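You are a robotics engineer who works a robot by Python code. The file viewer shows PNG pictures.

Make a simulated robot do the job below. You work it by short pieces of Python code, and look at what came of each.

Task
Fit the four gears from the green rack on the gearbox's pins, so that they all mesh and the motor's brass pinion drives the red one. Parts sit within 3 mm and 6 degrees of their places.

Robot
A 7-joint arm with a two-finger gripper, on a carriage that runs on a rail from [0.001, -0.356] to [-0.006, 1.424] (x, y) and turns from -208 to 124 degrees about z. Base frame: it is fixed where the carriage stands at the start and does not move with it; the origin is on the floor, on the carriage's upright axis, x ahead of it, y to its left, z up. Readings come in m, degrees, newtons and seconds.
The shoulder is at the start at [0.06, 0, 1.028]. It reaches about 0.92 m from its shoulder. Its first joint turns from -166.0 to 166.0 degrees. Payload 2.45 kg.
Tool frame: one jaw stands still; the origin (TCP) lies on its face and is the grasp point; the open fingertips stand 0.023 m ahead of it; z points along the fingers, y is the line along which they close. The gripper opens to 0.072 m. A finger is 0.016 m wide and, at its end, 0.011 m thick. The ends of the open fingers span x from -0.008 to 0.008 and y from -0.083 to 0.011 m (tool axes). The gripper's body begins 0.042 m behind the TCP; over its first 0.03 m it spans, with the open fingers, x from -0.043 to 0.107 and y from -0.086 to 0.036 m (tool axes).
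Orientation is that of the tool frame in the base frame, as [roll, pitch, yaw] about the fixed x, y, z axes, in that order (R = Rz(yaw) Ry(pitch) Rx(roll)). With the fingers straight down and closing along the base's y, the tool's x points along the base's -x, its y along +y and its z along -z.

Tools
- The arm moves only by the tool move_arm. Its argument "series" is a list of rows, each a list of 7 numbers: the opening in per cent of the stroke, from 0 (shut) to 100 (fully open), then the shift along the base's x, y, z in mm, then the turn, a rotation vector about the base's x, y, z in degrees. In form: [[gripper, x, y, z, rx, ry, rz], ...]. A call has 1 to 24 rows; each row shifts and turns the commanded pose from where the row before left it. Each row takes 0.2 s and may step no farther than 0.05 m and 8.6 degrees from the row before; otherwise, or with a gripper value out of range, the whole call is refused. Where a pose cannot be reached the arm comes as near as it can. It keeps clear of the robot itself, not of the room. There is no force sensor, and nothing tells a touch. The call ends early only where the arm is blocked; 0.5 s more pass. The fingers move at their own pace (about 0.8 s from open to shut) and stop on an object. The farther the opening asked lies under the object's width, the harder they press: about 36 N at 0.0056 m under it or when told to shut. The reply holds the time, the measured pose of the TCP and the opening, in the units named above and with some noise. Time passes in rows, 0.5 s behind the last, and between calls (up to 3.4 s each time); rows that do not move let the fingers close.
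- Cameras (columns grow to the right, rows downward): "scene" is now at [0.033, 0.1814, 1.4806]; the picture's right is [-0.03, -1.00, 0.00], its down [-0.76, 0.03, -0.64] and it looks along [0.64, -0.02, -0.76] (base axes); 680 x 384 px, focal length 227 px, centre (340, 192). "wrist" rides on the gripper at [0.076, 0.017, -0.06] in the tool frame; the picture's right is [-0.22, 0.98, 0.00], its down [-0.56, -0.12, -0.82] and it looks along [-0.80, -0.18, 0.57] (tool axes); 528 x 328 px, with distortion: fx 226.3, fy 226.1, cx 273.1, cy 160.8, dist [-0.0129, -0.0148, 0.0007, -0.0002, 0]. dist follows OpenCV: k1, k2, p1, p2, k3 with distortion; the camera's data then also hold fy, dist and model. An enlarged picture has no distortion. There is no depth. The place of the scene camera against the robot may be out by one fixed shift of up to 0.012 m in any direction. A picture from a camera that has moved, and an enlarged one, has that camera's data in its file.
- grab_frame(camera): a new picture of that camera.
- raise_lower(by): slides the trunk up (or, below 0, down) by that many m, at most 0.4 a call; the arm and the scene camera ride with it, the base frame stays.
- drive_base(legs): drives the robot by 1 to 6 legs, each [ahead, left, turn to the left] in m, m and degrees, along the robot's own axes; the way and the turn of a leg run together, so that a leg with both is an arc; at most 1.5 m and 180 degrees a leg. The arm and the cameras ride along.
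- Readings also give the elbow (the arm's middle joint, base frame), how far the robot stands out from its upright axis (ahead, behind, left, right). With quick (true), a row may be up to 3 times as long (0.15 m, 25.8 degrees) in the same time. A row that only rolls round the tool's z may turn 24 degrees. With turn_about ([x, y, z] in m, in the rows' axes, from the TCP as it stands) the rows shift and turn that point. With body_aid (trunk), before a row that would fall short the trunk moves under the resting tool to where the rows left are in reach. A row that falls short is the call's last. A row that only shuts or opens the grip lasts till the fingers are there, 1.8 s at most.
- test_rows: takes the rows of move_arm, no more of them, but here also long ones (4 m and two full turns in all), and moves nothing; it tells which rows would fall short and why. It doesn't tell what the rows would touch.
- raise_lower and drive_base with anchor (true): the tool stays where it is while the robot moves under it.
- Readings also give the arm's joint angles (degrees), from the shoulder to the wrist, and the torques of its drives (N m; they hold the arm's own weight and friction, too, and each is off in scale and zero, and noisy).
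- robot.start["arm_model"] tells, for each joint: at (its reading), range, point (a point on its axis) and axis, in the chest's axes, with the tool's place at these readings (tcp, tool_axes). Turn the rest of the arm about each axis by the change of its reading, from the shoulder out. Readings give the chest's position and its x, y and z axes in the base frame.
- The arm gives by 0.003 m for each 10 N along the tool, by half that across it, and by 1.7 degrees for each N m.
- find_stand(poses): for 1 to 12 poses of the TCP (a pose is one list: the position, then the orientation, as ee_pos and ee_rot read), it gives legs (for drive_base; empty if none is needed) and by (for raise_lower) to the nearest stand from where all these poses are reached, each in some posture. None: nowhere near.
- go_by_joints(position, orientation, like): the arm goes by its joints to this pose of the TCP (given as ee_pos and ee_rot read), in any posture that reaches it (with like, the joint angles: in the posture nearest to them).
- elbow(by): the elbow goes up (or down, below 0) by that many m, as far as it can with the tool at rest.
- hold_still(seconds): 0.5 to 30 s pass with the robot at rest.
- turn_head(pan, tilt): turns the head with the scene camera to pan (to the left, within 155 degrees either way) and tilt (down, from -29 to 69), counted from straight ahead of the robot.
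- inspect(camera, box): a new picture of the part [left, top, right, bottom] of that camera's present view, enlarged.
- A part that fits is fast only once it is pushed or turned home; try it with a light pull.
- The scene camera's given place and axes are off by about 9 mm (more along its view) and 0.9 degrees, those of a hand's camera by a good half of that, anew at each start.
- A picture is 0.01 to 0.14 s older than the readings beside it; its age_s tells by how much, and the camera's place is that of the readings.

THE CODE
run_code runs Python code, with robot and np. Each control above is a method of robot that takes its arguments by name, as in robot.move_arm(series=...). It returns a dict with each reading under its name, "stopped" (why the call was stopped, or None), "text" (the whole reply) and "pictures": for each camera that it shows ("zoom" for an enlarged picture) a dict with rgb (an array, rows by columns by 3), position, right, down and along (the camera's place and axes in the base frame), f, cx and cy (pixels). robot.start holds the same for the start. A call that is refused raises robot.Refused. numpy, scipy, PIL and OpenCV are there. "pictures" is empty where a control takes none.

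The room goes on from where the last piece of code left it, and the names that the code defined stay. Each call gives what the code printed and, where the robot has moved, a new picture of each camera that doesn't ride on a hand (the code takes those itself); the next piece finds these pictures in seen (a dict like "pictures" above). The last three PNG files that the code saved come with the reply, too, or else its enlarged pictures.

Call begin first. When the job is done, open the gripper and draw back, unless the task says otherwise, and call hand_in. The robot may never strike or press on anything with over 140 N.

Request:
begin()

```text
The code runs in /workdir/runs/start0.
clock: 0.0
ee_pos: [0.3294, -0.3094, 1.117]
ee_rot: [-179.9, 0.0, -179.9]
grip_width: 0.0719
joint angles: [40.9, 10.2, -9.3, 108.9, -18.0, 71.8, -70.8]
joint torques: [0.45, -10.52, -0.68, -5.12, -0.15, -0.35, 0.17]
elbow: [0.14, -0.0753, 1.4216]
trunk travel left (down, up): [-0.511, 0.079]
robot x, y, heading: [-0.0016, 0.0026, 0.1]
stands out: [0.39, 0.228, 1.635, 0.566]
chest position: [0.0009, -0.0007, 1.0277]
chest axes: [[1.0, 0.0, 0.0], [0.0, 1.0, 0.0], [0.0, 0.0, 1.0]]
head pan, tilt: [-2.0, 49.9]
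at 0 s; pictures: scene
```

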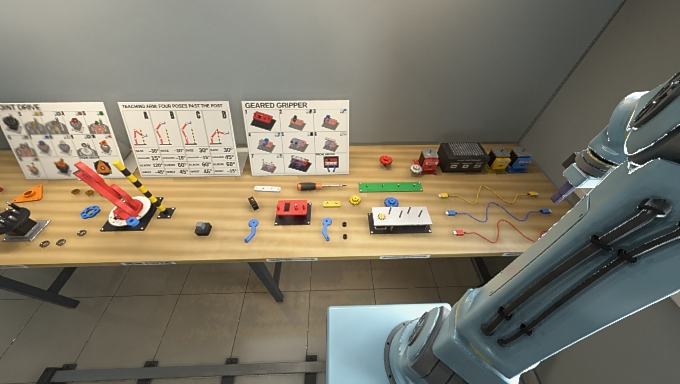

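```python
print(robot.start.keys())
print(robot.start['arm_model'])
p=robot.start['pictures']['scene']
print({k:v for k,v in p.items() if k!='rgb'})
r=robot.inspect(camera='scene',box=[335,140,455,250])
print(r['text'])
print({k:v for k,v in r['pictures']['zoom'].items() if k!='rgb'})
```

```text
dict_keys(['stopped', 'text', 'clock', 'ee_pos', 'ee_rot', 'grip_width', 'joint angles', 'joint torques', 'elbow', 'trunk travel left (down, up)', 'robot x, y, heading', 'stands out', 'chest position', 'chest axes', 'head pan, tilt', 'pictures', 'arm_model'])
{'at': [40.91, 10.19, -9.26, 108.91, -18.04, 71.81, -70.84], 'range': [[-164.0, 164.0], [-84.0, 118.0], [-147.0, 147.0], [2.0, 147.0], [-164.0, 164.0], [-164.0, 164.0], [-172.0, 172.0]], 'point': [[0.06, 0.0, -0.1684], [0.06, 0.0, 0.0], [0.0763, -0.0141, 0.1198], [0.1383, -0.076, 0.3928], [0.2082, -0.1601, 0.3761], [0.3297, -0.3098, 0.2693], [0.3297, -0.3098, 0.1993]], 'axis': [[0.0, 0.0, -1.0], [0.6549, 0.7557, 0.0], [0.1337, -0.1159, 0.9842], [0.766, 0.6422, -0.0285], [0.5515, -0.6793, -0.4841], [0.818, 0.2842, -0.5001], [0.0001, -0.0001, -1.0]], 'slides': [False, False, False, False, False, False, False], 'tcp': [0.3298, -0.3098, 0.0877], 'tool_axes': [[-1.0, -0.0001, -0.0001], [-0.0001, 1.0, -0.0001], [0.0001, -0.0001, -1.0]]}
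{'position': array([0.033 , 0.1814, 1.4806]), 'right': array([-0.0346, -0.9994,  0.    ]), 'down': array([-0.764 ,  0.0265, -0.6446]), 'along': array([ 0.6442, -0.0223, -0.7645]), 'f': 226.7, 'cx': 340.0, 'cy': 192.0, 'age_s': 0.036}
3.49 times; it has an f, cx and cy of its own
{'position': array([0.033 , 0.1814, 1.4806]), 'right': array([-0.0346, -0.9994,  0.    ]), 'down': array([-0.764 ,  0.0265, -0.6446]), 'along': array([ 0.6442, -0.0223, -0.7645]), 'f': 791.2, 'cx': 148.0, 'cy': 181.5, 'age_s': 0.036}
at 0 s; pictures: 002_zoom.png
```

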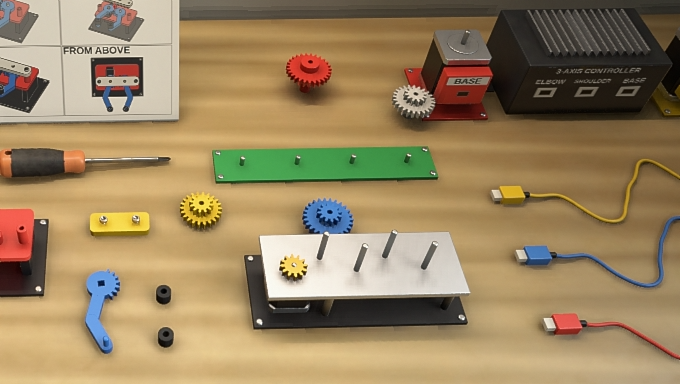

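```python
from PIL import Image
import cv2
def save(p,name): Image.fromarray(p['rgb']).save(name)
for i,b in enumerate([[370,140,450,185],[340,185,420,230],[360,195,440,240]]):
    r=robot.inspect(camera='scene',box=b)
    save(r['pictures']['zoom'],f'z{i}.png')
    print(r['text'])
```

```text
8.50 times; it has an f, cx and cy of its own
8.50 times; it has an f, cx and cy of its own
8.50 times; it has an f, cx and cy of its own
at 0 s; pictures: z0.png, z1.png, z2.png
```

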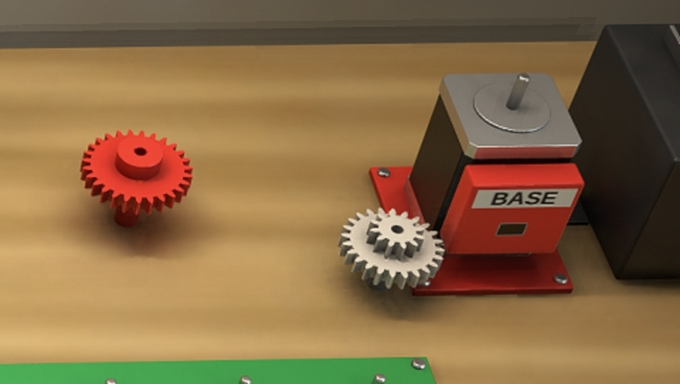

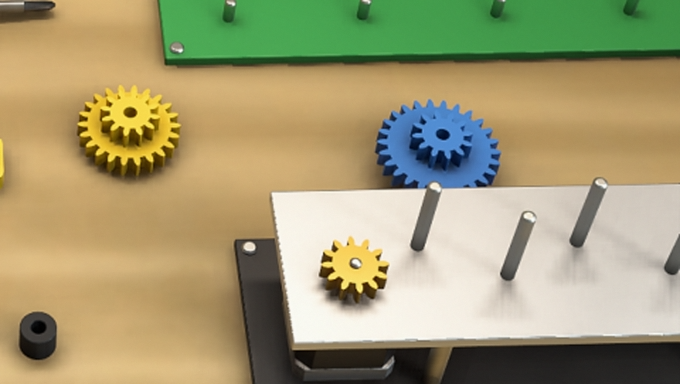

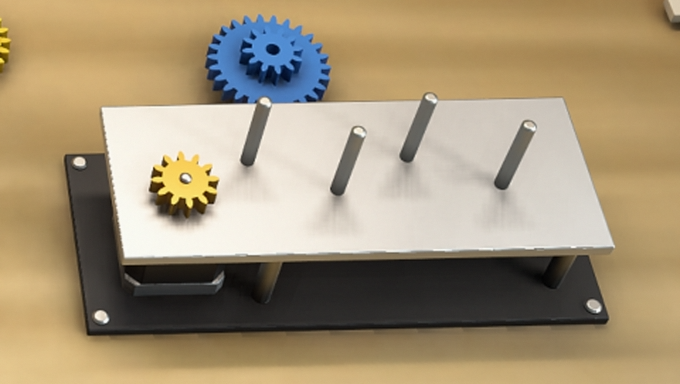

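```python
r=robot.grab_frame(camera='wrist')
print(r['text'])
p=r['pictures']['wrist']
print({k:v for k,v in p.items() if k!='rgb'})
save(p,'w.png')
w0=p
print(r.keys())
```

```text
taken
{'position': array([ 0.2531, -0.2922,  1.1747]), 'right': array([ 0.2172,  0.9762, -0.0011]), 'down': array([ 0.5602, -0.1238,  0.819 ]), 'along': array([ 0.7993, -0.1785, -0.5738]), 'f': 226.3, 'cx': 273.1, 'cy': 160.8, 'fy': 226.1, 'dist': array([-0.0129, -0.0148,  0.0007, -0.0002,  0.    ]), 'model': 'radial', 'age_s': 0.033}
dict_keys(['stopped', 'text', 'taken', 'pictures'])
at 0 s; pictures: w.png
```

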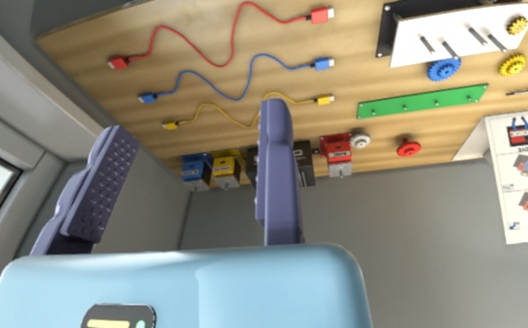

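```python
from scipy.spatial.transform import Rotation as Rot
np.set_printoptions(precision=4,suppress=True,linewidth=160)
def ray(p,u,v):
    if 'dist' in p and p.get('dist') is not None:
        K=np.array([[p['f'],0,p['cx']],[0,p.get('fy',p['f']),p['cy']],[0,0,1.]])
        x,y=cv2.undistortPoints(np.array([[[u,v]]],float),K,np.array(p['dist'],float))[0,0]
    else:
        x=(u-p['cx'])/p['f']; y=(v-p['cy'])/p.get('fy',p['f'])
    d=np.array(p['along'])+x*np.array(p['right'])+y*np.array(p['down'])
    return np.array(p['position'],float),d/np.linalg.norm(d)
def tri(obs):
    A=np.zeros((3,3));b=np.zeros(3);rs=[ray(*o) for o in obs]
    for o,d in rs:
        M=np.eye(3)-np.outer(d,d);A+=M;b+=M@o
    X=np.linalg.solve(A,b)
    return X,np.array([np.linalg.norm(np.cross(X-o,d)) for o,d in rs])
def onz(p,u,v,z):
    o,d=ray(p,u,v);return o+d*(z-o[2])/d[2]
def proj(p,X):
    X=np.atleast_2d(X)-p['position']
    c=np.stack([X@p['right'],X@p['down'],X@p['along']],1)
    x=c[:,0]/c[:,2];y=c[:,1]/c[:,2]
    if p.get('dist') is not None:
        k1,k2,p1,p2,k3=p['dist'];r2=x*x+y*y;f=1+k1*r2+k2*r2*r2
        x,y=x*f+2*p1*x*y+p2*(r2+2*x*x),y*f+p1*(r2+2*y*y)+2*p2*x*y
    return np.stack([p['cx']+p['f']*x,p['cy']+p.get('fy',p['f'])*y],1)
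s0=robot.start['pictures']['scene']
def z2s(u,v): return (340+(u-148)/3.49,192+(v-181.5)/3.49)
for n,a,b in [('red',(308,61),(409,148)),('white',(414,93),(360,139)),('rackFL',(216,181),(488,85)),('rackFR',(438,177),(359,103)),('rackBR',(431,147),(357,118)),('blue',(329,209),(444,68)),('yellow',(201,202),(514,63)),('pinion',(293,265),(518,25)),('plateFR',(469,293),(397,20))]:
    print(n,tri([(s0,*z2s(*a)),(w0,*b)]))
```

```text
red (array([ 0.7841, -0.0463,  0.8118]), array([0.0036, 0.0036]))
white (array([ 0.7341, -0.1718,  0.7998]), array([0.0035, 0.0035]))
rackFL (array([0.623 , 0.082 , 0.7823]), array([0.0027, 0.0027]))
rackFR (array([ 0.623 , -0.1785,  0.7782]), array([0.0023, 0.0023]))
rackBR (array([ 0.6659, -0.1806,  0.7827]), array([0.0019, 0.0019]))
blue (array([ 0.5572, -0.0346,  0.7986]), array([0.0033, 0.0033]))
yellow (array([0.5762, 0.1037, 0.7916]), array([0.0043, 0.0043]))
pinion (array([0.4634, 0.0248, 0.8374]), array([0., 0.]))
plateFR (array([ 0.4376, -0.1472,  0.8178]), array([0.0002, 0.0002]))
at 0 s; pictures: none, as the robot has not moved
```

```python
import datetime,time
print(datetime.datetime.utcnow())
for i in range(6):
    r=robot.hold_still(seconds=0.5)
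    p=robot.grab_frame(camera='wrist')['pictures']['wrist']
    print(r['ee_pos'],r['ee_rot'],r['grip_width'],p['position'],p['along'],r['joint angles'],r['chest position'])
print(r['text'])
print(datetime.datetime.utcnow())
```

```text
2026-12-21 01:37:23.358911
[0.3294, -0.3094, 1.117] [-179.9, 0.0, -179.9] 0.0719 [ 0.2531 -0.2922  1.1747] [ 0.7994 -0.1783 -0.5738] [40.9, 10.2, -9.3, 108.9, -18.0, 71.8, -70.8] [0.0009, -0.0007, 1.0277]
[0.3293, -0.3094, 1.117] [-179.9, 0.0, -179.9] 0.0719 [ 0.2531 -0.2922  1.1747] [ 0.7993 -0.1785 -0.5738] [40.9, 10.2, -9.3, 108.9, -18.0, 71.8, -70.8] [0.0009, -0.0007, 1.0277]
[0.3294, -0.3094, 1.117] [-179.9, 0.0, -179.9] 0.0719 [ 0.2531 -0.2922  1.1747] [ 0.7993 -0.1785 -0.5738] [40.9, 10.2, -9.3, 108.9, -18.0, 71.8, -70.8] [0.0009, -0.0007, 1.0277]
[0.3294, -0.3094, 1.117] [-179.9, 0.0, -179.9] 0.0719 [ 0.2531 -0.2922  1.1747] [ 0.7993 -0.1784 -0.5738] [40.9, 10.2, -9.3, 108.9, -18.0, 71.8, -70.8] [0.0009, -0.0007, 1.0277]
[0.3294, -0.3094, 1.117] [-179.9, 0.0, -179.9] 0.0719 [ 0.2531 -0.2922  1.1747] [ 0.7993 -0.1785 -0.5738] [40.9, 10.2, -9.3, 108.9, -18.0, 71.8, -70.8] [0.0009, -0.0007, 1.0277]
[0.3294, -0.3094, 1.117] [-179.9, 0.0, -179.9] 0.0719 [ 0.2531 -0.2922  1.1747] [ 0.7993 -0.1785 -0.5738] [40.9, 10.2, -9.3, 108.9, -18.0, 71.8, -70.8] [0.0009, -0.0007, 1.0277]
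clock: 3.1
ee_pos: [0.3294, -0.3094, 1.117]
ee_rot: [-179.9, 0.0, -179.9]
grip_width: 0.0719
joint angles: [40.9, 10.2, -9.3, 108.9, -18.0, 71.8, -70.8]
joint torques: [0.58, -10.67, -0.59, -5.11, -0.13, -0.36, 0.16]
elbow: [0.14, -0.0753, 1.4216]
trunk travel left (down, up): [-0.511, 0.079]
robot x, y, heading: [-0.0016, 0.0026, 0.1]
stands out: [0.39, 0.228, 1.635, 0.566]
chest position: [0.0009, -0.0007, 1.0277]
chest axes: [[1.0, 0.0, 0.0], [0.0, 1.0, 0.0], [0.0, 0.0, 1.0]]
head pan, tilt: [-2.0, 49.9]
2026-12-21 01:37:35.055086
at 3 s; pictures: scene
```

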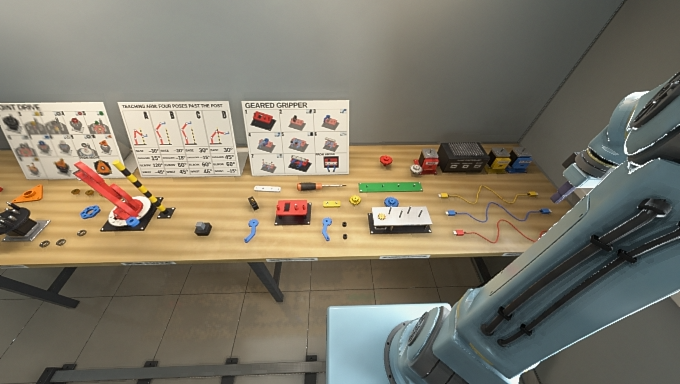

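```python
def RR(rot): return Rot.from_euler('xyz',rot,degrees=True)
state={'r':r,'g':100.0}
def pose(r=None):
    r=r or state['r']; return np.array(r['ee_pos'],float),RR(r['ee_rot'])
def Rdown(yaw=0,tilt=0,roll=0):
    # yaw: turn about base z from the start orientation; tilt>0: camera looks more downward
    R0=Rot.from_matrix(np.diag([-1.,1,-1]))
    return Rot.from_euler('z',yaw,degrees=True)*Rot.from_euler('y',tilt,degrees=True)*Rot.from_euler('x',roll,degrees=True)*R0
def rows_for(dp,rv,g,step=0.03,astep=6):
    n=int(max(1,np.ceil(np.linalg.norm(dp)/step),np.ceil(np.linalg.norm(rv)/astep)))
    return [[float(g),*map(float,np.array(dp)*1000/n),*map(float,np.array(rv)/n)] for _ in range(n)]
def run(rows,**kw):
    for i in range(0,len(rows),24):
        r=robot.move_arm(series=rows[i:i+24],**kw); state['r']=r; state['g']=rows[min(i+23,len(rows)-1)][0]
        if r['stopped']: print('STOPPED',r['stopped']); break
    return r
def rel(dp=(0,0,0),rv=(0,0,0),g=None,step=0.03,astep=6,**kw):
    return run(rows_for(dp,rv,state['g'] if g is None else g,step,astep),**kw)
def delta(P,R):
    p0,R0=pose(); return np.array(P)-p0,np.degrees((R*R0.inv()).as_rotvec())
def goto(P,R,g=None,step=0.03,astep=6,fix=0):
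    r=rel(*delta(P,R),g=g,step=step,astep=astep)
    for k in range(fix):
        if r['stopped']: break
        dp,rv=delta(P,R)
        if np.linalg.norm(dp)<0.00025 and np.linalg.norm(rv)<0.15: break
        r=rel(dp,rv)
    return r
def test(P,R,g=100):
    return robot.test_rows(series=rows_for(*delta(P,R),g,0.045,8))['text']
def st(r=None):
    r=r or state['r']; print('pos',r['ee_pos'],'rot',r['ee_rot'],'w',r['grip_width'],'q',r['joint angles'],'tq',r['joint torques'],'chest',r['chest position'][2],'elb',r['elbow'])
shots={}
def shot(name,box=None,sv=True):
    r=robot.grab_frame(camera='wrist') if box is None else robot.inspect(camera='wrist',box=[int(round(b)) for b in box])
    p=dict(r['pictures']['wrist' if box is None else 'zoom']); p['ee']=pose(); p['q']=state['r']['joint angles']; shots[name]=p
    if sv: save(p,name+'.png')
    return p
print(test([0.40,-0.08,1.0],Rdown(0,20)))
r=goto([0.40,-0.08,1.0],Rdown(0,20)); st()
p=shot('a1')
print(p['position'],pose()[1].inv().apply(p['position']-pose()[0]))
```

```text
every row is in reach
pos [0.3997, -0.0801, 0.9967] rot [180.0, -19.9, -180.0] w 0.0719 q [12.8, 20.3, 1.9, 120.7, -24.0, 69.2, -26.5] tq [0.45, -12.07, -0.09, -3.39, -0.11, 0.03, 0.18] chest 1.0277 elb [0.2326, -0.0365, 1.394]
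[ 0.3485 -0.0611  1.0793] [ 0.0763  0.019  -0.0602]
at 5 s; pictures: scene, a1.png
```

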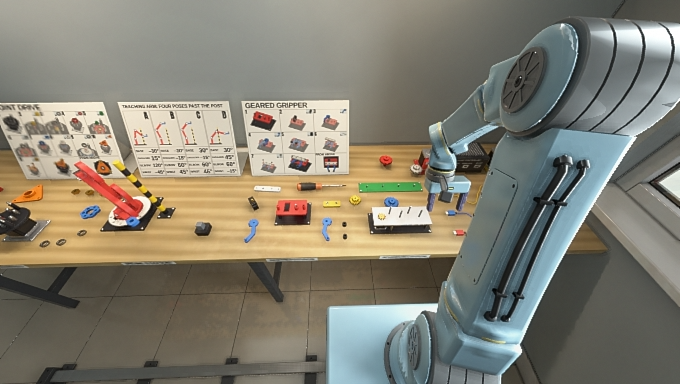

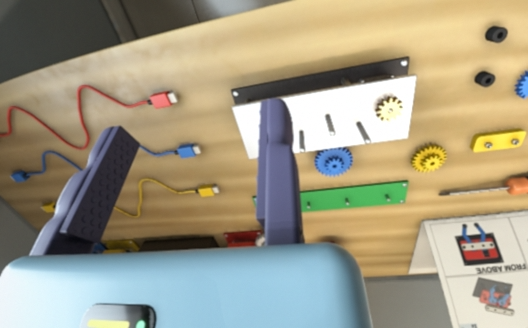

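```python
cmd={'p':np.array([0.33,-0.31,1.115])+np.array([0.40,-0.08,1.0])-np.array([0.3294,-0.3094,1.117]),
     'R':Rdown(0,20)*RR([-179.9,0,-179.9]).inv()*Rdown()}
def run(rows,**kw):
    for i in range(0,len(rows),24):
        ch=rows[i:i+24]
        r=robot.move_arm(series=ch,**kw); state['r']=r; state['g']=ch[-1][0]
        for row in ch:
            cmd['p']=cmd['p']+np.array(row[1:4])/1000; cmd['R']=Rot.from_rotvec(np.radians(row[4:7]))*cmd['R']
        if r['stopped']: print('STOPPED',r['stopped'],r['text']); break
    return r
def delta(P,R): return np.array(P)-cmd['p'],np.degrees((R*cmd['R'].inv()).as_rotvec())
def goto(P,R=None,g=None,step=0.03,astep=6):
    return rel(*delta(P,R if R is not None else cmd['R']),g=g,step=step,astep=astep)
def shot(name,box=None,sv=True):
    r=robot.grab_frame(camera='wrist') if box is None else robot.inspect(camera='wrist',box=[int(round(b)) for b in box])
    p=dict(r['pictures']['wrist' if box is None else 'zoom']); p['ee']=pose(); p['cmd']=(cmd['p'].copy(),cmd['R']); p['q']=state['r']['joint angles']; shots[name]=p
    if sv: save(p,name+'.png')
    return p
def cmp(p):
    P,R=p['cmd']; Pe,Re=p['ee']
    Rc=np.stack([p['right'],p['down'],p['along']],1)
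    print('ee-cmd',(Pe-P)*1000,np.degrees((Re*R.inv()).as_rotvec()).round(2),'cam in cmd',R.inv().apply(p['position']-P)*1000,R.inv().apply(p['along']),R.inv().apply(p['right']))
for d in [(0,0,0),(0,0.002,0),(0,-0.002,0),(0,0.02,0),(0,-0.02,0),(0.02,0,0),(-0.02,0,0),(0,0,0.02),(0,0,-0.02)]:
    rel(d); cmp(shot('t',sv=False))
```

```text
ee-cmd [-0.7  0.6 -1.4] [-0.06 -0.1   0.23] cam in cmd [ 76.6102  19.3686 -58.6122] [-0.7994 -0.1769  0.5741] [-0.216   0.9764  0.0002]
ee-cmd [-0.8  0.3  1. ] [ 0.03 -0.1   0.19] cam in cmd [ 75.9685  18.6713 -59.4851] [-0.801  -0.1769  0.5721] [-0.2168  0.9762 -0.0017]
ee-cmd [-1.8  0.1  1.4] [ 0.03 -0.1   0.19] cam in cmd [ 77.5563  18.067  -58.5886] [-0.7993 -0.1764  0.5745] [-0.2168  0.9762 -0.0017]
ee-cmd [-2.4  0.   1.2] [-0.06 -0.1   0.23] cam in cmd [ 78.4787  18.0636 -57.6143] [-0.799  -0.1764  0.5749] [-0.2154  0.9765  0.0003]
ee-cmd [-0.5  0.4  1.6] [ 0.03 -0.1   0.19] cam in cmd [ 77.6416  17.8682 -59.4091] [-0.8    -0.1751  0.5738] [-0.2156  0.9765 -0.0027]
ee-cmd [-1.2  1.2 -0. ] [-0.06 -0.1   0.23] cam in cmd [ 77.8724  17.8684 -59.7508] [-0.7996 -0.1763  0.5741] [-0.2161  0.9764 -0.0013]
ee-cmd [-0.7  0.6 -0.2] [ 0.03 -0.1   0.19] cam in cmd [ 75.7686  16.9692 -58.0699] [-0.8008 -0.1758  0.5726] [-0.2156  0.9765 -0.0017]
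ee-cmd [-1.7  0.8 -0.2] [ 0.03 -0.1   0.09] cam in cmd [ 76.4539  17.8692 -58.7772] [-0.8001 -0.1774  0.5731] [-0.216   0.9764  0.0005]
ee-cmd [ 0.5  1.4 -0.1] [ 0.13 -0.1   0.06] cam in cmd [ 77.505   18.1658 -57.8622] [-0.7997 -0.1766  0.5738] [-0.217   0.9762 -0.002 ]
at 11 s; pictures: scene
```

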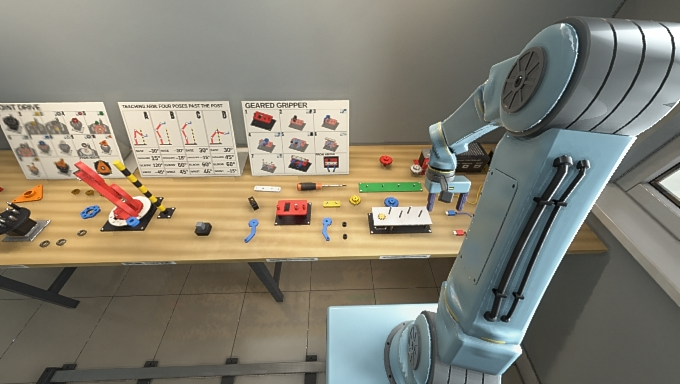

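```python
def hires(name,box=(0,0,528,270),S=3,sv=True):
    # stitched, undistorted picture at S times the wrist camera's scale
    tw,th=528/S,328/S
    l,t,rr,b=box
    nx=int(max(1,np.ceil((rr-l-tw)/(tw-8))+1)); ny=int(max(1,np.ceil((b-t-th)/(th-8))+1))
    xs=np.linspace(l,max(l,rr-tw),nx); ys=np.linspace(t,max(t,b-th),ny)
    f=226.3*S; cx=(273.1-l)*S; cy=(160.8-t)*S
    W,H=int((rr-l)*S),int((b-t)*S)
    acc=np.zeros((H,W,3),np.float32); wt=np.zeros((H,W),np.float32)
    for y in ys:
        for x in xs:
            bx=[int(round(x)),int(round(y)),int(round(min(528,x+tw))),int(round(min(328,y+th)))]
            z=robot.inspect(camera='wrist',box=bx)['pictures']['zoom']
            k=f/z['f']; ky=f/z.get('fy',z['f'])
            # pixel coordinates: index+0.5
            M=np.array([[k,0,cx-0.5-k*(z['cx']-0.5)],[0,ky,cy-0.5-ky*(z['cy']-0.5)]])
            h,w=z['rgb'].shape[:2]
            m=np.minimum.outer(np.minimum(np.arange(h),np.arange(h)[::-1]),np.minimum(np.arange(w),np.arange(w)[::-1])).clip(0,20).astype(np.float32)
            mm=cv2.warpAffine(m,M,(W,H)); acc+=cv2.warpAffine(z['rgb'].astype(np.float32),M,(W,H),flags=cv2.INTER_CUBIC,borderMode=cv2.BORDER_REPLICATE)*mm[...,None]; wt+=mm
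    p={k:z[k] for k in ['position','right','down','along']}
    p.update(rgb=(acc/np.maximum(wt,1e-6)[...,None]).clip(0,255).astype(np.uint8),f=f,cx=cx-0.5,cy=cy-0.5,ee=pose(),cmd=(cmd['p'].copy(),cmd['R']),q=state['r']['joint angles'])
    shots[name]=p
    if sv: save(p,name+'.png')
    return p
goto([0.47,-0.10,0.93],Rdown(0,20)); st()
t=time.time()
z=shot('t',[280,40,368,95]); print({k:v for k,v in z.items() if k!='rgb'},z['rgb'].shape,time.time()-t)
shot('t2')
p=hires('b1',S=3); print(time.time()-t)
```

```text
pos [0.4701, -0.0996, 0.9312] rot [179.8, -19.9, -180.0] w 0.0719 q [12.9, 34.4, 1.1, 109.7, -23.2, 65.3, -25.8] tq [0.23, -15.64, -0.39, -3.24, -0.08, 0.03, 0.26] chest 1.0277 elb [0.3149, -0.0577, 1.342]
{'position': array([ 0.4169, -0.0827,  1.0128]), 'right': array([ 0.2051,  0.9762, -0.0714]), 'down': array([ 0.8057, -0.127 ,  0.5785]), 'along': array([ 0.5556, -0.1761, -0.8126]), 'f': 1322.5, 'cx': -36.6, 'cy': 714.2, 'age_s': 0.044, 'ee': (array([ 0.4701, -0.0996,  0.9312]), Rotation.from_matrix(array([[-0.9403,  0.0012, -0.3404],
                            [-0.    ,  1.    ,  0.0035],
                            [ 0.3404,  0.0033, -0.9403]]))), 'cmd': (array([ 0.47, -0.1 ,  0.93]), Rotation.from_matrix(array([[-0.9397, -0.    , -0.342 ],
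                            [-0.    ,  1.    , -0.    ],
                            [ 0.342 , -0.    , -0.9397]]))), 'q': [12.9, 34.4, 1.1, 109.7, -23.2, 65.3, -25.8]} (328, 528, 3) 1.2817296981811523
16.577649116516113
at 12 s; pictures: scene, t.png, t2.png, b1.png
```

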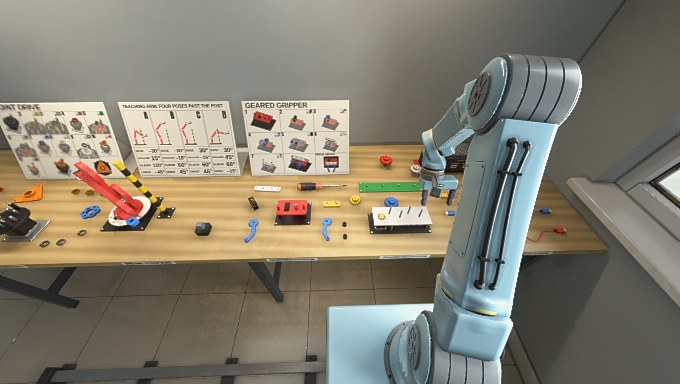

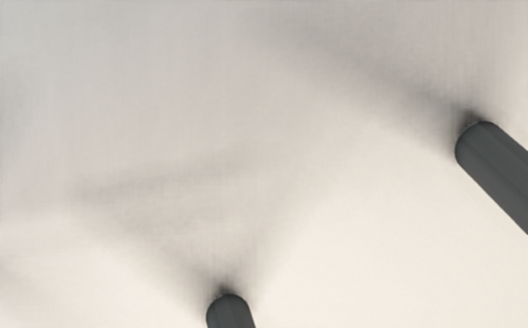

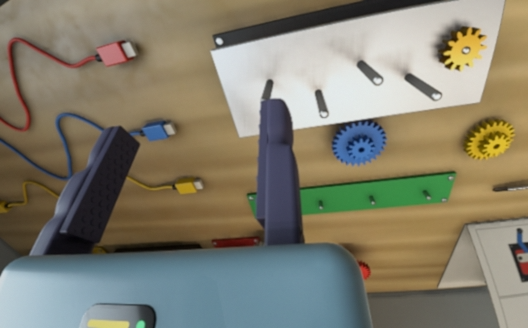

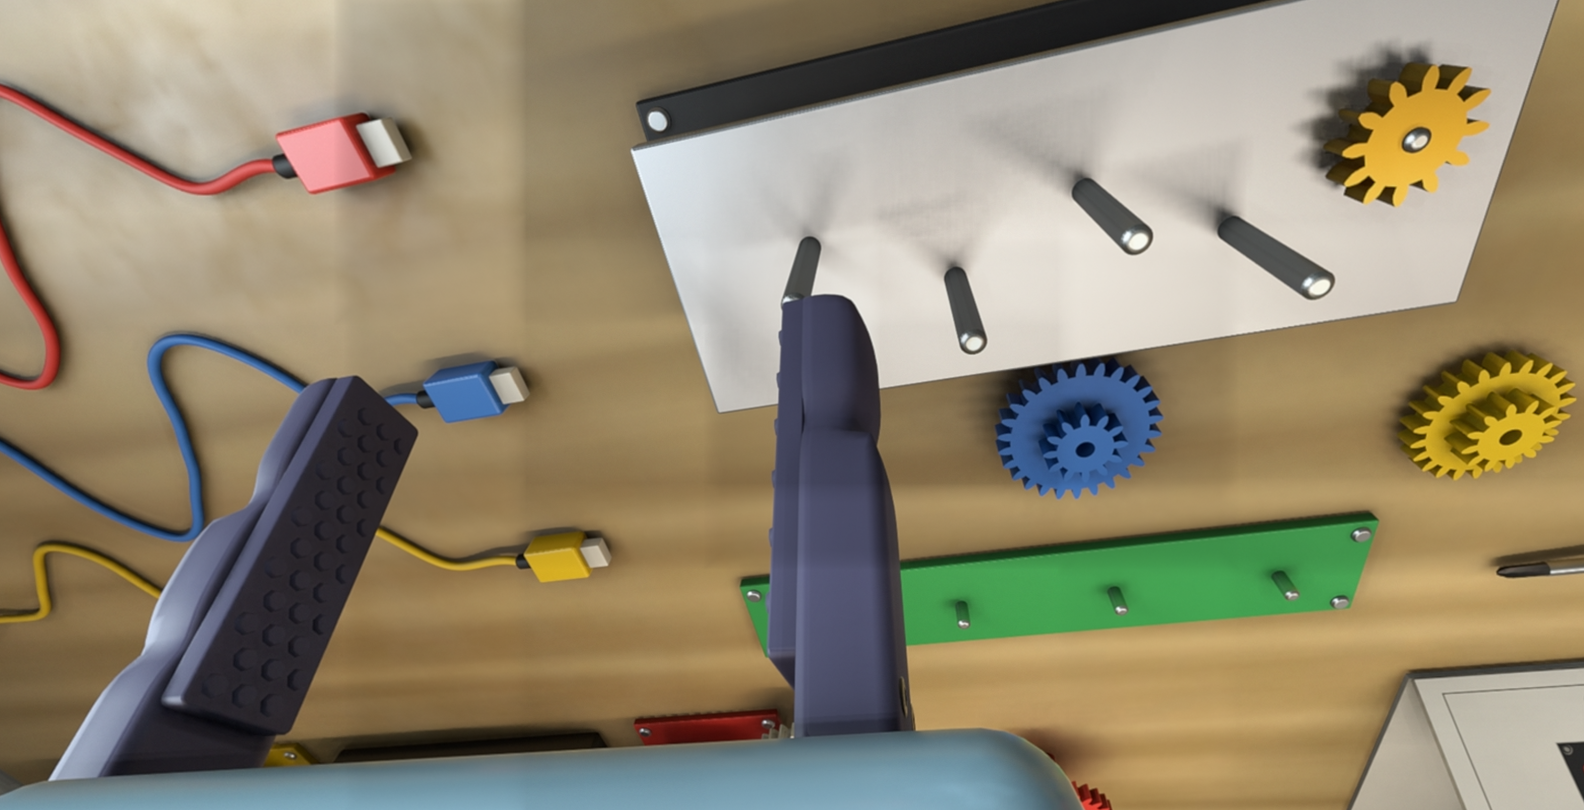

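```python
views={'b2':([0.43,-0.04,0.92],Rdown(0,0)),'b3':([0.455,-0.08,0.93],Rdown(50,0)),'b4':([0.455,-0.02,0.93],Rdown(-40,0))}
for n,(P,R) in views.items():
    print(n,test(P,R))
    goto(P,R); st(); hires(n,box=(0,0,528,210),S=3)
```

```text
b2 every row is in reach
pos [0.4306, -0.0393, 0.9201] rot [-179.7, 0.2, -179.9] w 0.0719 q [8.8, 24.5, 3.3, 131.2, -10.9, 28.1, -9.6] tq [0.88, -11.96, -0.19, -2.45, 0.03, -0.33, 0.14] chest 1.0277 elb [0.2596, -0.0293, 1.3801]
b3 every row is in reach
pos [0.4555, -0.0786, 0.93] rot [-179.8, -0.1, -129.7] w 0.0719 q [25.3, 26.8, 17.2, 125.0, -24.6, 34.9, -55.3] tq [0.99, -13.06, 0.75, -3.33, -0.2, -0.45, 0.15] chest 1.0277 elb [0.258, -0.0798, 1.3748]
b4 every row is in reach
pos [0.4548, -0.0201, 0.9308] rot [179.7, 0.2, 139.8] w 0.0719 q [-2.7, 25.2, -6.9, 126.6, -1.8, 32.8, 22.4] tq [0.87, -12.52, -0.53, -3.09, -0.09, -0.02, 0.13] chest 1.0277 elb [0.2711, 0.0073, 1.3789]
at 19 s; pictures: scene, b2.png, b3.png, b4.png
```

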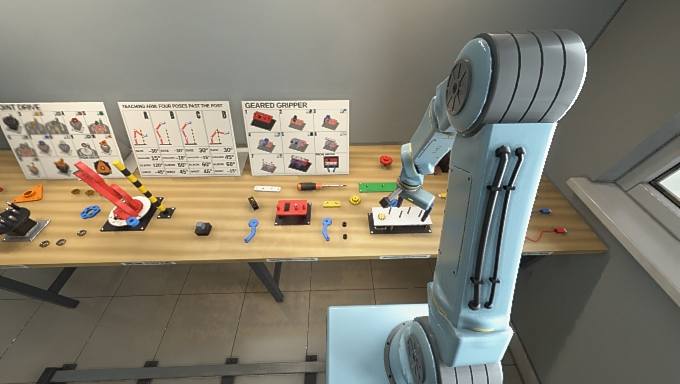

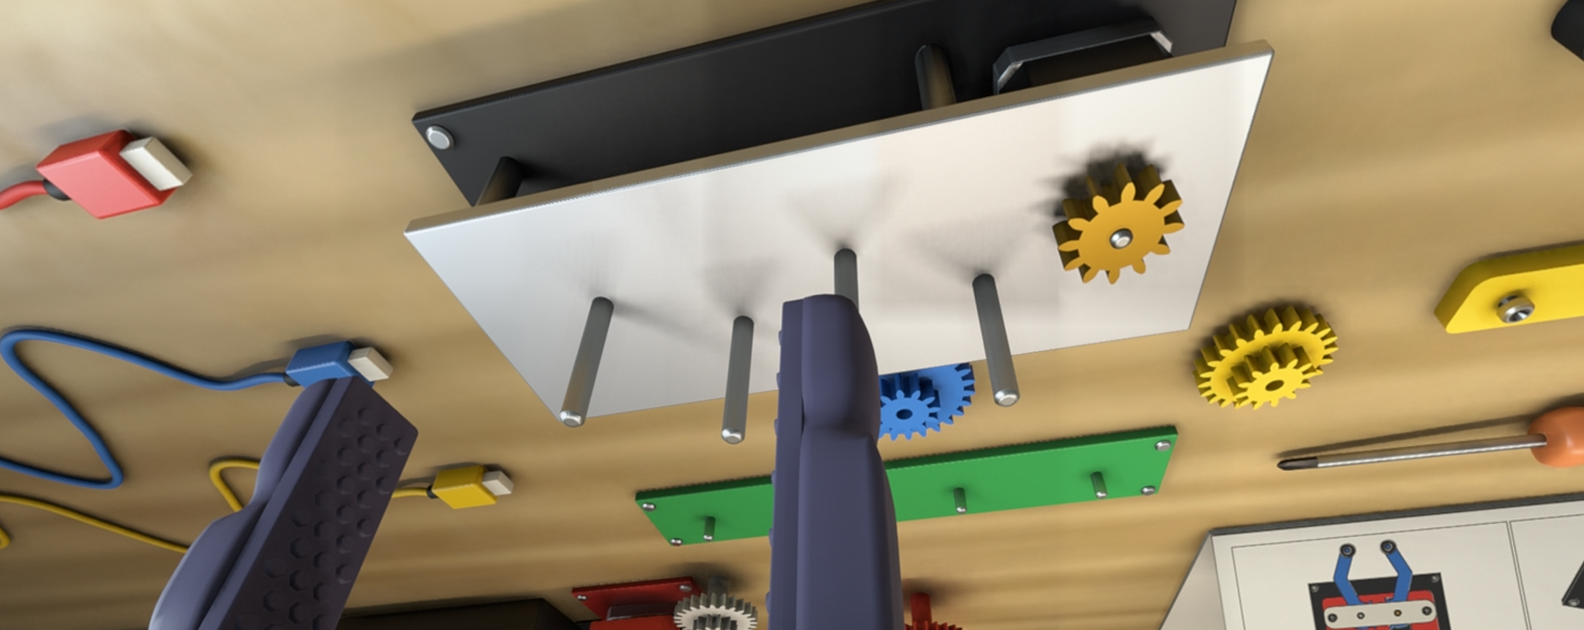

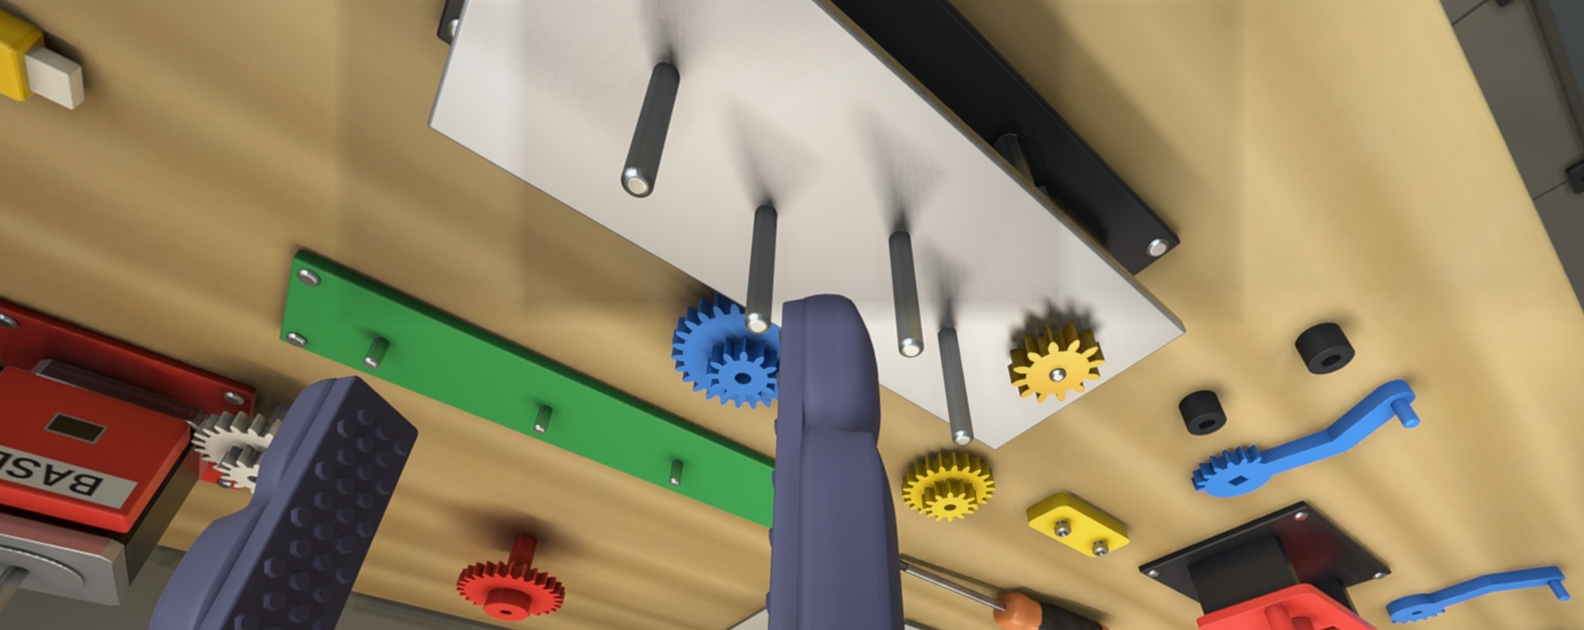

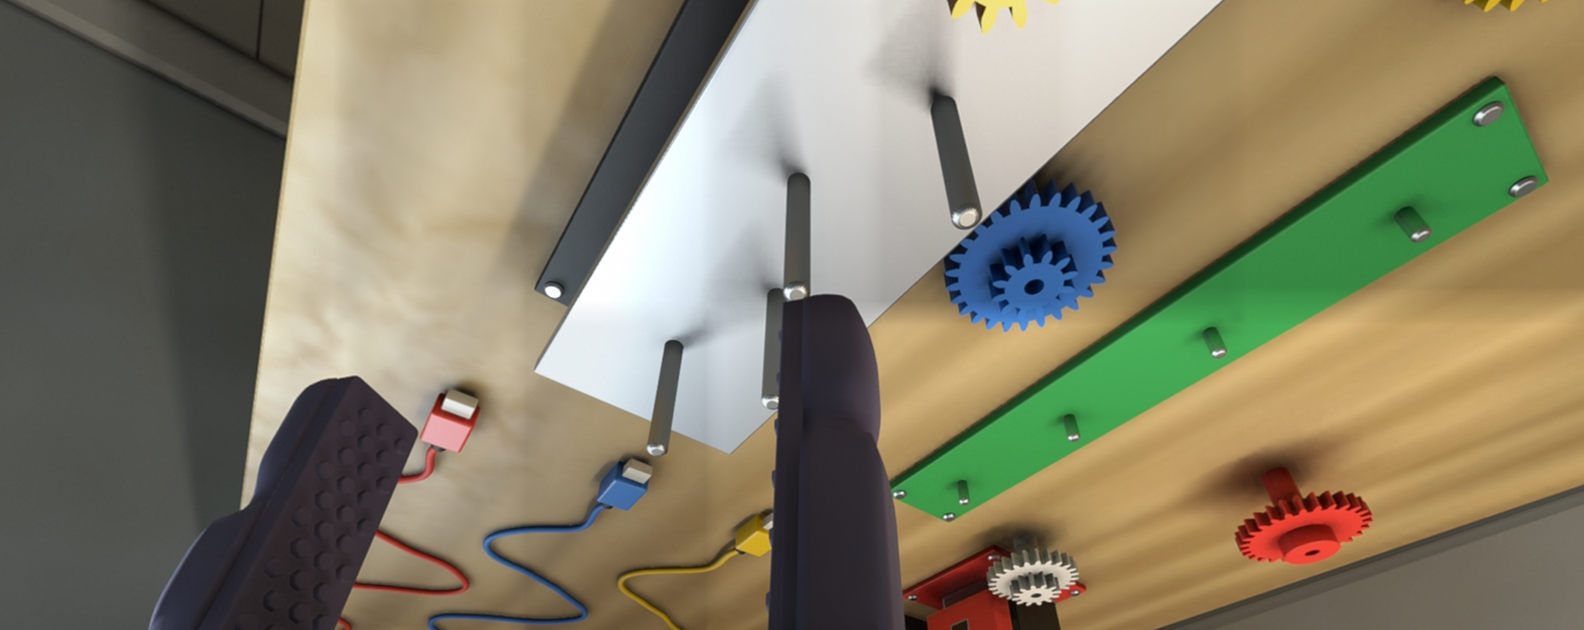

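```python
from scipy.optimize import least_squares
obs={
'b1':dict(p1=(1319,287),p2=(1137,241),p3=(974,343),m=(1417,141),NR=(632,150),FR=(719,412),FL=(1457,301),sNR=(657,121),kNL=(1361,536),kFL=(1340,603),kNR=(753,596),blue=(1085,450),yellow=(1511,437),r1=(1292,595),r2=(1121,611),r3=(964,624)),
'b2':dict(p1=(1007,399),p3=(733,437),p4=(572,419),m=(1121,240),NR=(404,234),NL=(1274,53),FL=(1189,329),sNR=(438,138),kNL=(1163,446),kFL=(1148,491),kNR=(648,507),kFR=(676,542),blue=(905,414),yellow=(1274,384),r1=(1102,495),r2=(962,510),r4=(709,538)),
'b3':dict(p4=(637,185),p3=(757,325),p2=(911,349),p1=(963,439),m=(1058,376),FR=(429,125),NL=(1186,331),FL=(997,449),kNR=(308,278),kFR=(296,340),r4=(371,363),r3=(540,429),r2=(676,482),blue=(743,378),yellow=(949,508),red=(507,611)),
'b4':dict(p1=(966,218),p2=(796,294),p3=(770,404),p4=(656,450),NR=(535,372),FR=(730,453),sNR=(553,291),kNL=(1489,114),kFL=(1523,187),kNR=(899,494),kFR=(949,517),r1=(1421,235),r2=(1218,354),r3=(1074,437),r4=(964,502),blue=(1034,286),red=(1312,552))}
# nominal mount
Rm0=Rot.from_matrix(np.stack([[-0.216,0.9764,-0.001],[-0.5605,-0.1245,-0.8187],[-0.7997,-0.1767,0.5738]],1)); tm0=np.array([0.0765,0.0175,-0.0595])
def campose(P,R,mt):
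    return P+R.apply(tm0+mt[:3]),R*Rm0*Rot.from_rotvec(mt[3:6])
def withcam(p,C,Rc):
    q=dict(p);M=Rc.as_matrix();q.update(position=C,right=M[:,0],down=M[:,1],along=M[:,2]);return q
def BA(obs,sp=0.0005,sr=0.2,verbose=True):
    names=list(obs); pts=sorted({k for n in names for k in obs[n] if sum(k in obs[m] for m in names)>1})
    X0=np.array([tri([(shots[n],*obs[n][k]) for n in names if k in obs[n]])[0] for k in pts])
    def unpack(x): return x[:6],x[6:6+6*len(names)].reshape(-1,6),x[6+6*len(names):].reshape(-1,3)
    def cam(n,mt,d):
        P,R=shots[n]['cmd']; return withcam(shots[n],*campose(P+d[:3],Rot.from_rotvec(d[3:])*R,mt))
    def res(x,det=False):
        mt,D,X=unpack(x);out=[];dd={}
        for n,d in zip(names,D):
            ks=[k for k in obs[n] if k in pts]
            e=proj(cam(n,mt,d),X[[pts.index(k) for k in ks]])-np.array([obs[n][k] for k in ks]);out.append(e.ravel()/0.7);dd[n]=dict(zip(ks,e))
        if det:return dd
        return np.concatenate(out+[D[:,:3].ravel()/sp,D[:,3:].ravel()/np.radians(sr),mt[:3]/0.005,mt[3:]/np.radians(0.6)])
    s=least_squares(res,np.r_[np.zeros(6+6*len(names)),X0.ravel()],x_scale=0.001,loss='soft_l1',f_scale=2)
    mt,D,X=unpack(s.x); cov=np.linalg.inv(s.jac.T@s.jac); sd=np.sqrt(np.diag(cov))
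    dd=res(s.x,True)
    if verbose:
        print('mount mm',mt[:3]*1000,'+-',sd[:3]*1000,'deg',np.degrees(mt[3:]),'+-',np.degrees(sd[3:6]))
        for n,d in zip(names,D): print(n,(d[:3]*1000).round(2),np.degrees(d[3:]).round(2),'rms',np.sqrt(np.mean([e@e for e in dd[n].values()])).round(2),{k:e.round(1) for k,e in dd[n].items() if np.linalg.norm(e)>2})
        for k,x in zip(pts,X): print(k,(x*1000).round(1),end='; ')
    return mt,{n:cam(n,mt,d) for n,d in zip(names,D)},dict(zip(pts,X))
mt,cams,W=BA(obs)
for a,b in [('m','p1'),('p1','p2'),('p2','p3'),('p3','p4')]: print(a,b,np.linalg.norm((W[a]-W[b])[:2])*1000)
```

```text
mount mm [-3.8403  2.0215  4.819 ] +- [1.4067 0.9986 2.623 ] deg [-0.0188  0.4866 -0.2887] +- [0.2057 0.3739 0.3105]
b1 [-0.13 -0.29 -0.03] [0.04 0.16 0.03] rms 0.42 {}
b2 [ 0.35 -0.22  0.14] [-0.21 -0.09  0.1 ] rms 0.53 {}
b3 [-0.21  0.19 -0.55] [0.04 0.05 0.1 ] rms 0.7 {'yellow': array([ 1.9, -1.1])}
b4 [0.   0.32 0.4 ] [ 0.03 -0.11 -0.2 ] rms 0.45 {}
FL [511.   55.4 827. ]; FR [ 513.5 -143.6  825.1]; NL [436.8  55.1 827. ]; NR [ 438.3 -144.2  826.2]; blue [558.  -29.3 804.8]; kFL [667.8  83.2 783. ]; kFR [ 670.9 -169.6  781.6]; kNL [630.7  83.3 782.5]; kNR [ 632.4 -169.8  781.9]; m [466.4  27.6 839.1]; p1 [482.9  -2.  868.1]; p2 [467.7 -36.9 868.1]; p3 [483.5 -69.2 868.3]; p4 [ 469.2 -105.3  868. ]; r1 [649.   56.2 794. ]; r2 [649.1 -10.  794.4]; r3 [650.9 -75.9 793. ]; r4 [ 651.3 -142.3  793.2]; red [785.1 -40.4 822.1]; sNR [ 436.5 -149.3  782. ]; yellow [579.5 109.6 796.5]; m p1 33.926118851419915
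p1 p2 38.046633668906395
p2 p3 35.94256172612486
p3 p4 38.85978144241123
at 19 s; pictures: none, as the robot has not moved
```

```python
views={'c1':([0.54,-0.085,0.95],Rdown(0,45)),'c2':([0.47,-0.02,0.95],Rdown(0,15,30)),'c3':([0.47,-0.13,0.95],Rdown(0,15,-25))}
for n,(P,R) in views.items():
    t=test(P,R); print(n,t)
    if 'every row' not in t: continue
    goto(P,R); st(); hires(n,box=(0,0,528,250),S=3)
```

```text
c1 every row is in reach
pos [0.5408, -0.0819, 0.9511] rot [179.5, -45.0, -179.8] w 0.0719 q [8.6, 50.9, 1.2, 78.3, -45.5, 117.7, -45.2] tq [0.69, -19.63, -0.6, -3.95, -0.15, 0.29, 0.34] chest 1.0277 elb [0.3973, -0.0492, 1.2543]
c2 every row is in reach
pos [0.4706, -0.019, 0.9518] rot [149.8, -15.0, -179.9] w 0.0719 q [24.7, 33.2, 14.4, 113.3, 4.4, 66.5, -41.8] tq [0.36, -15.52, 0.73, -3.21, 0.25, 0.45, 0.27] chest 1.0276 elb [0.294, -0.0995, 1.3464]
c3 every row is in reach
pos [0.4705, -0.1299, 0.9517] rot [-155.4, -14.9, 179.9] w 0.0719 q [-2.7, 31.4, -12.4, 114.6, -42.4, 56.7, -6.1] tq [0.13, -14.75, -1.56, -3.24, -0.66, 0.0, 0.25] chest 1.0276 elb [0.3056, 0.0021, 1.3543]
at 26 s; pictures: scene, c1.png, c2.png, c3.png
```

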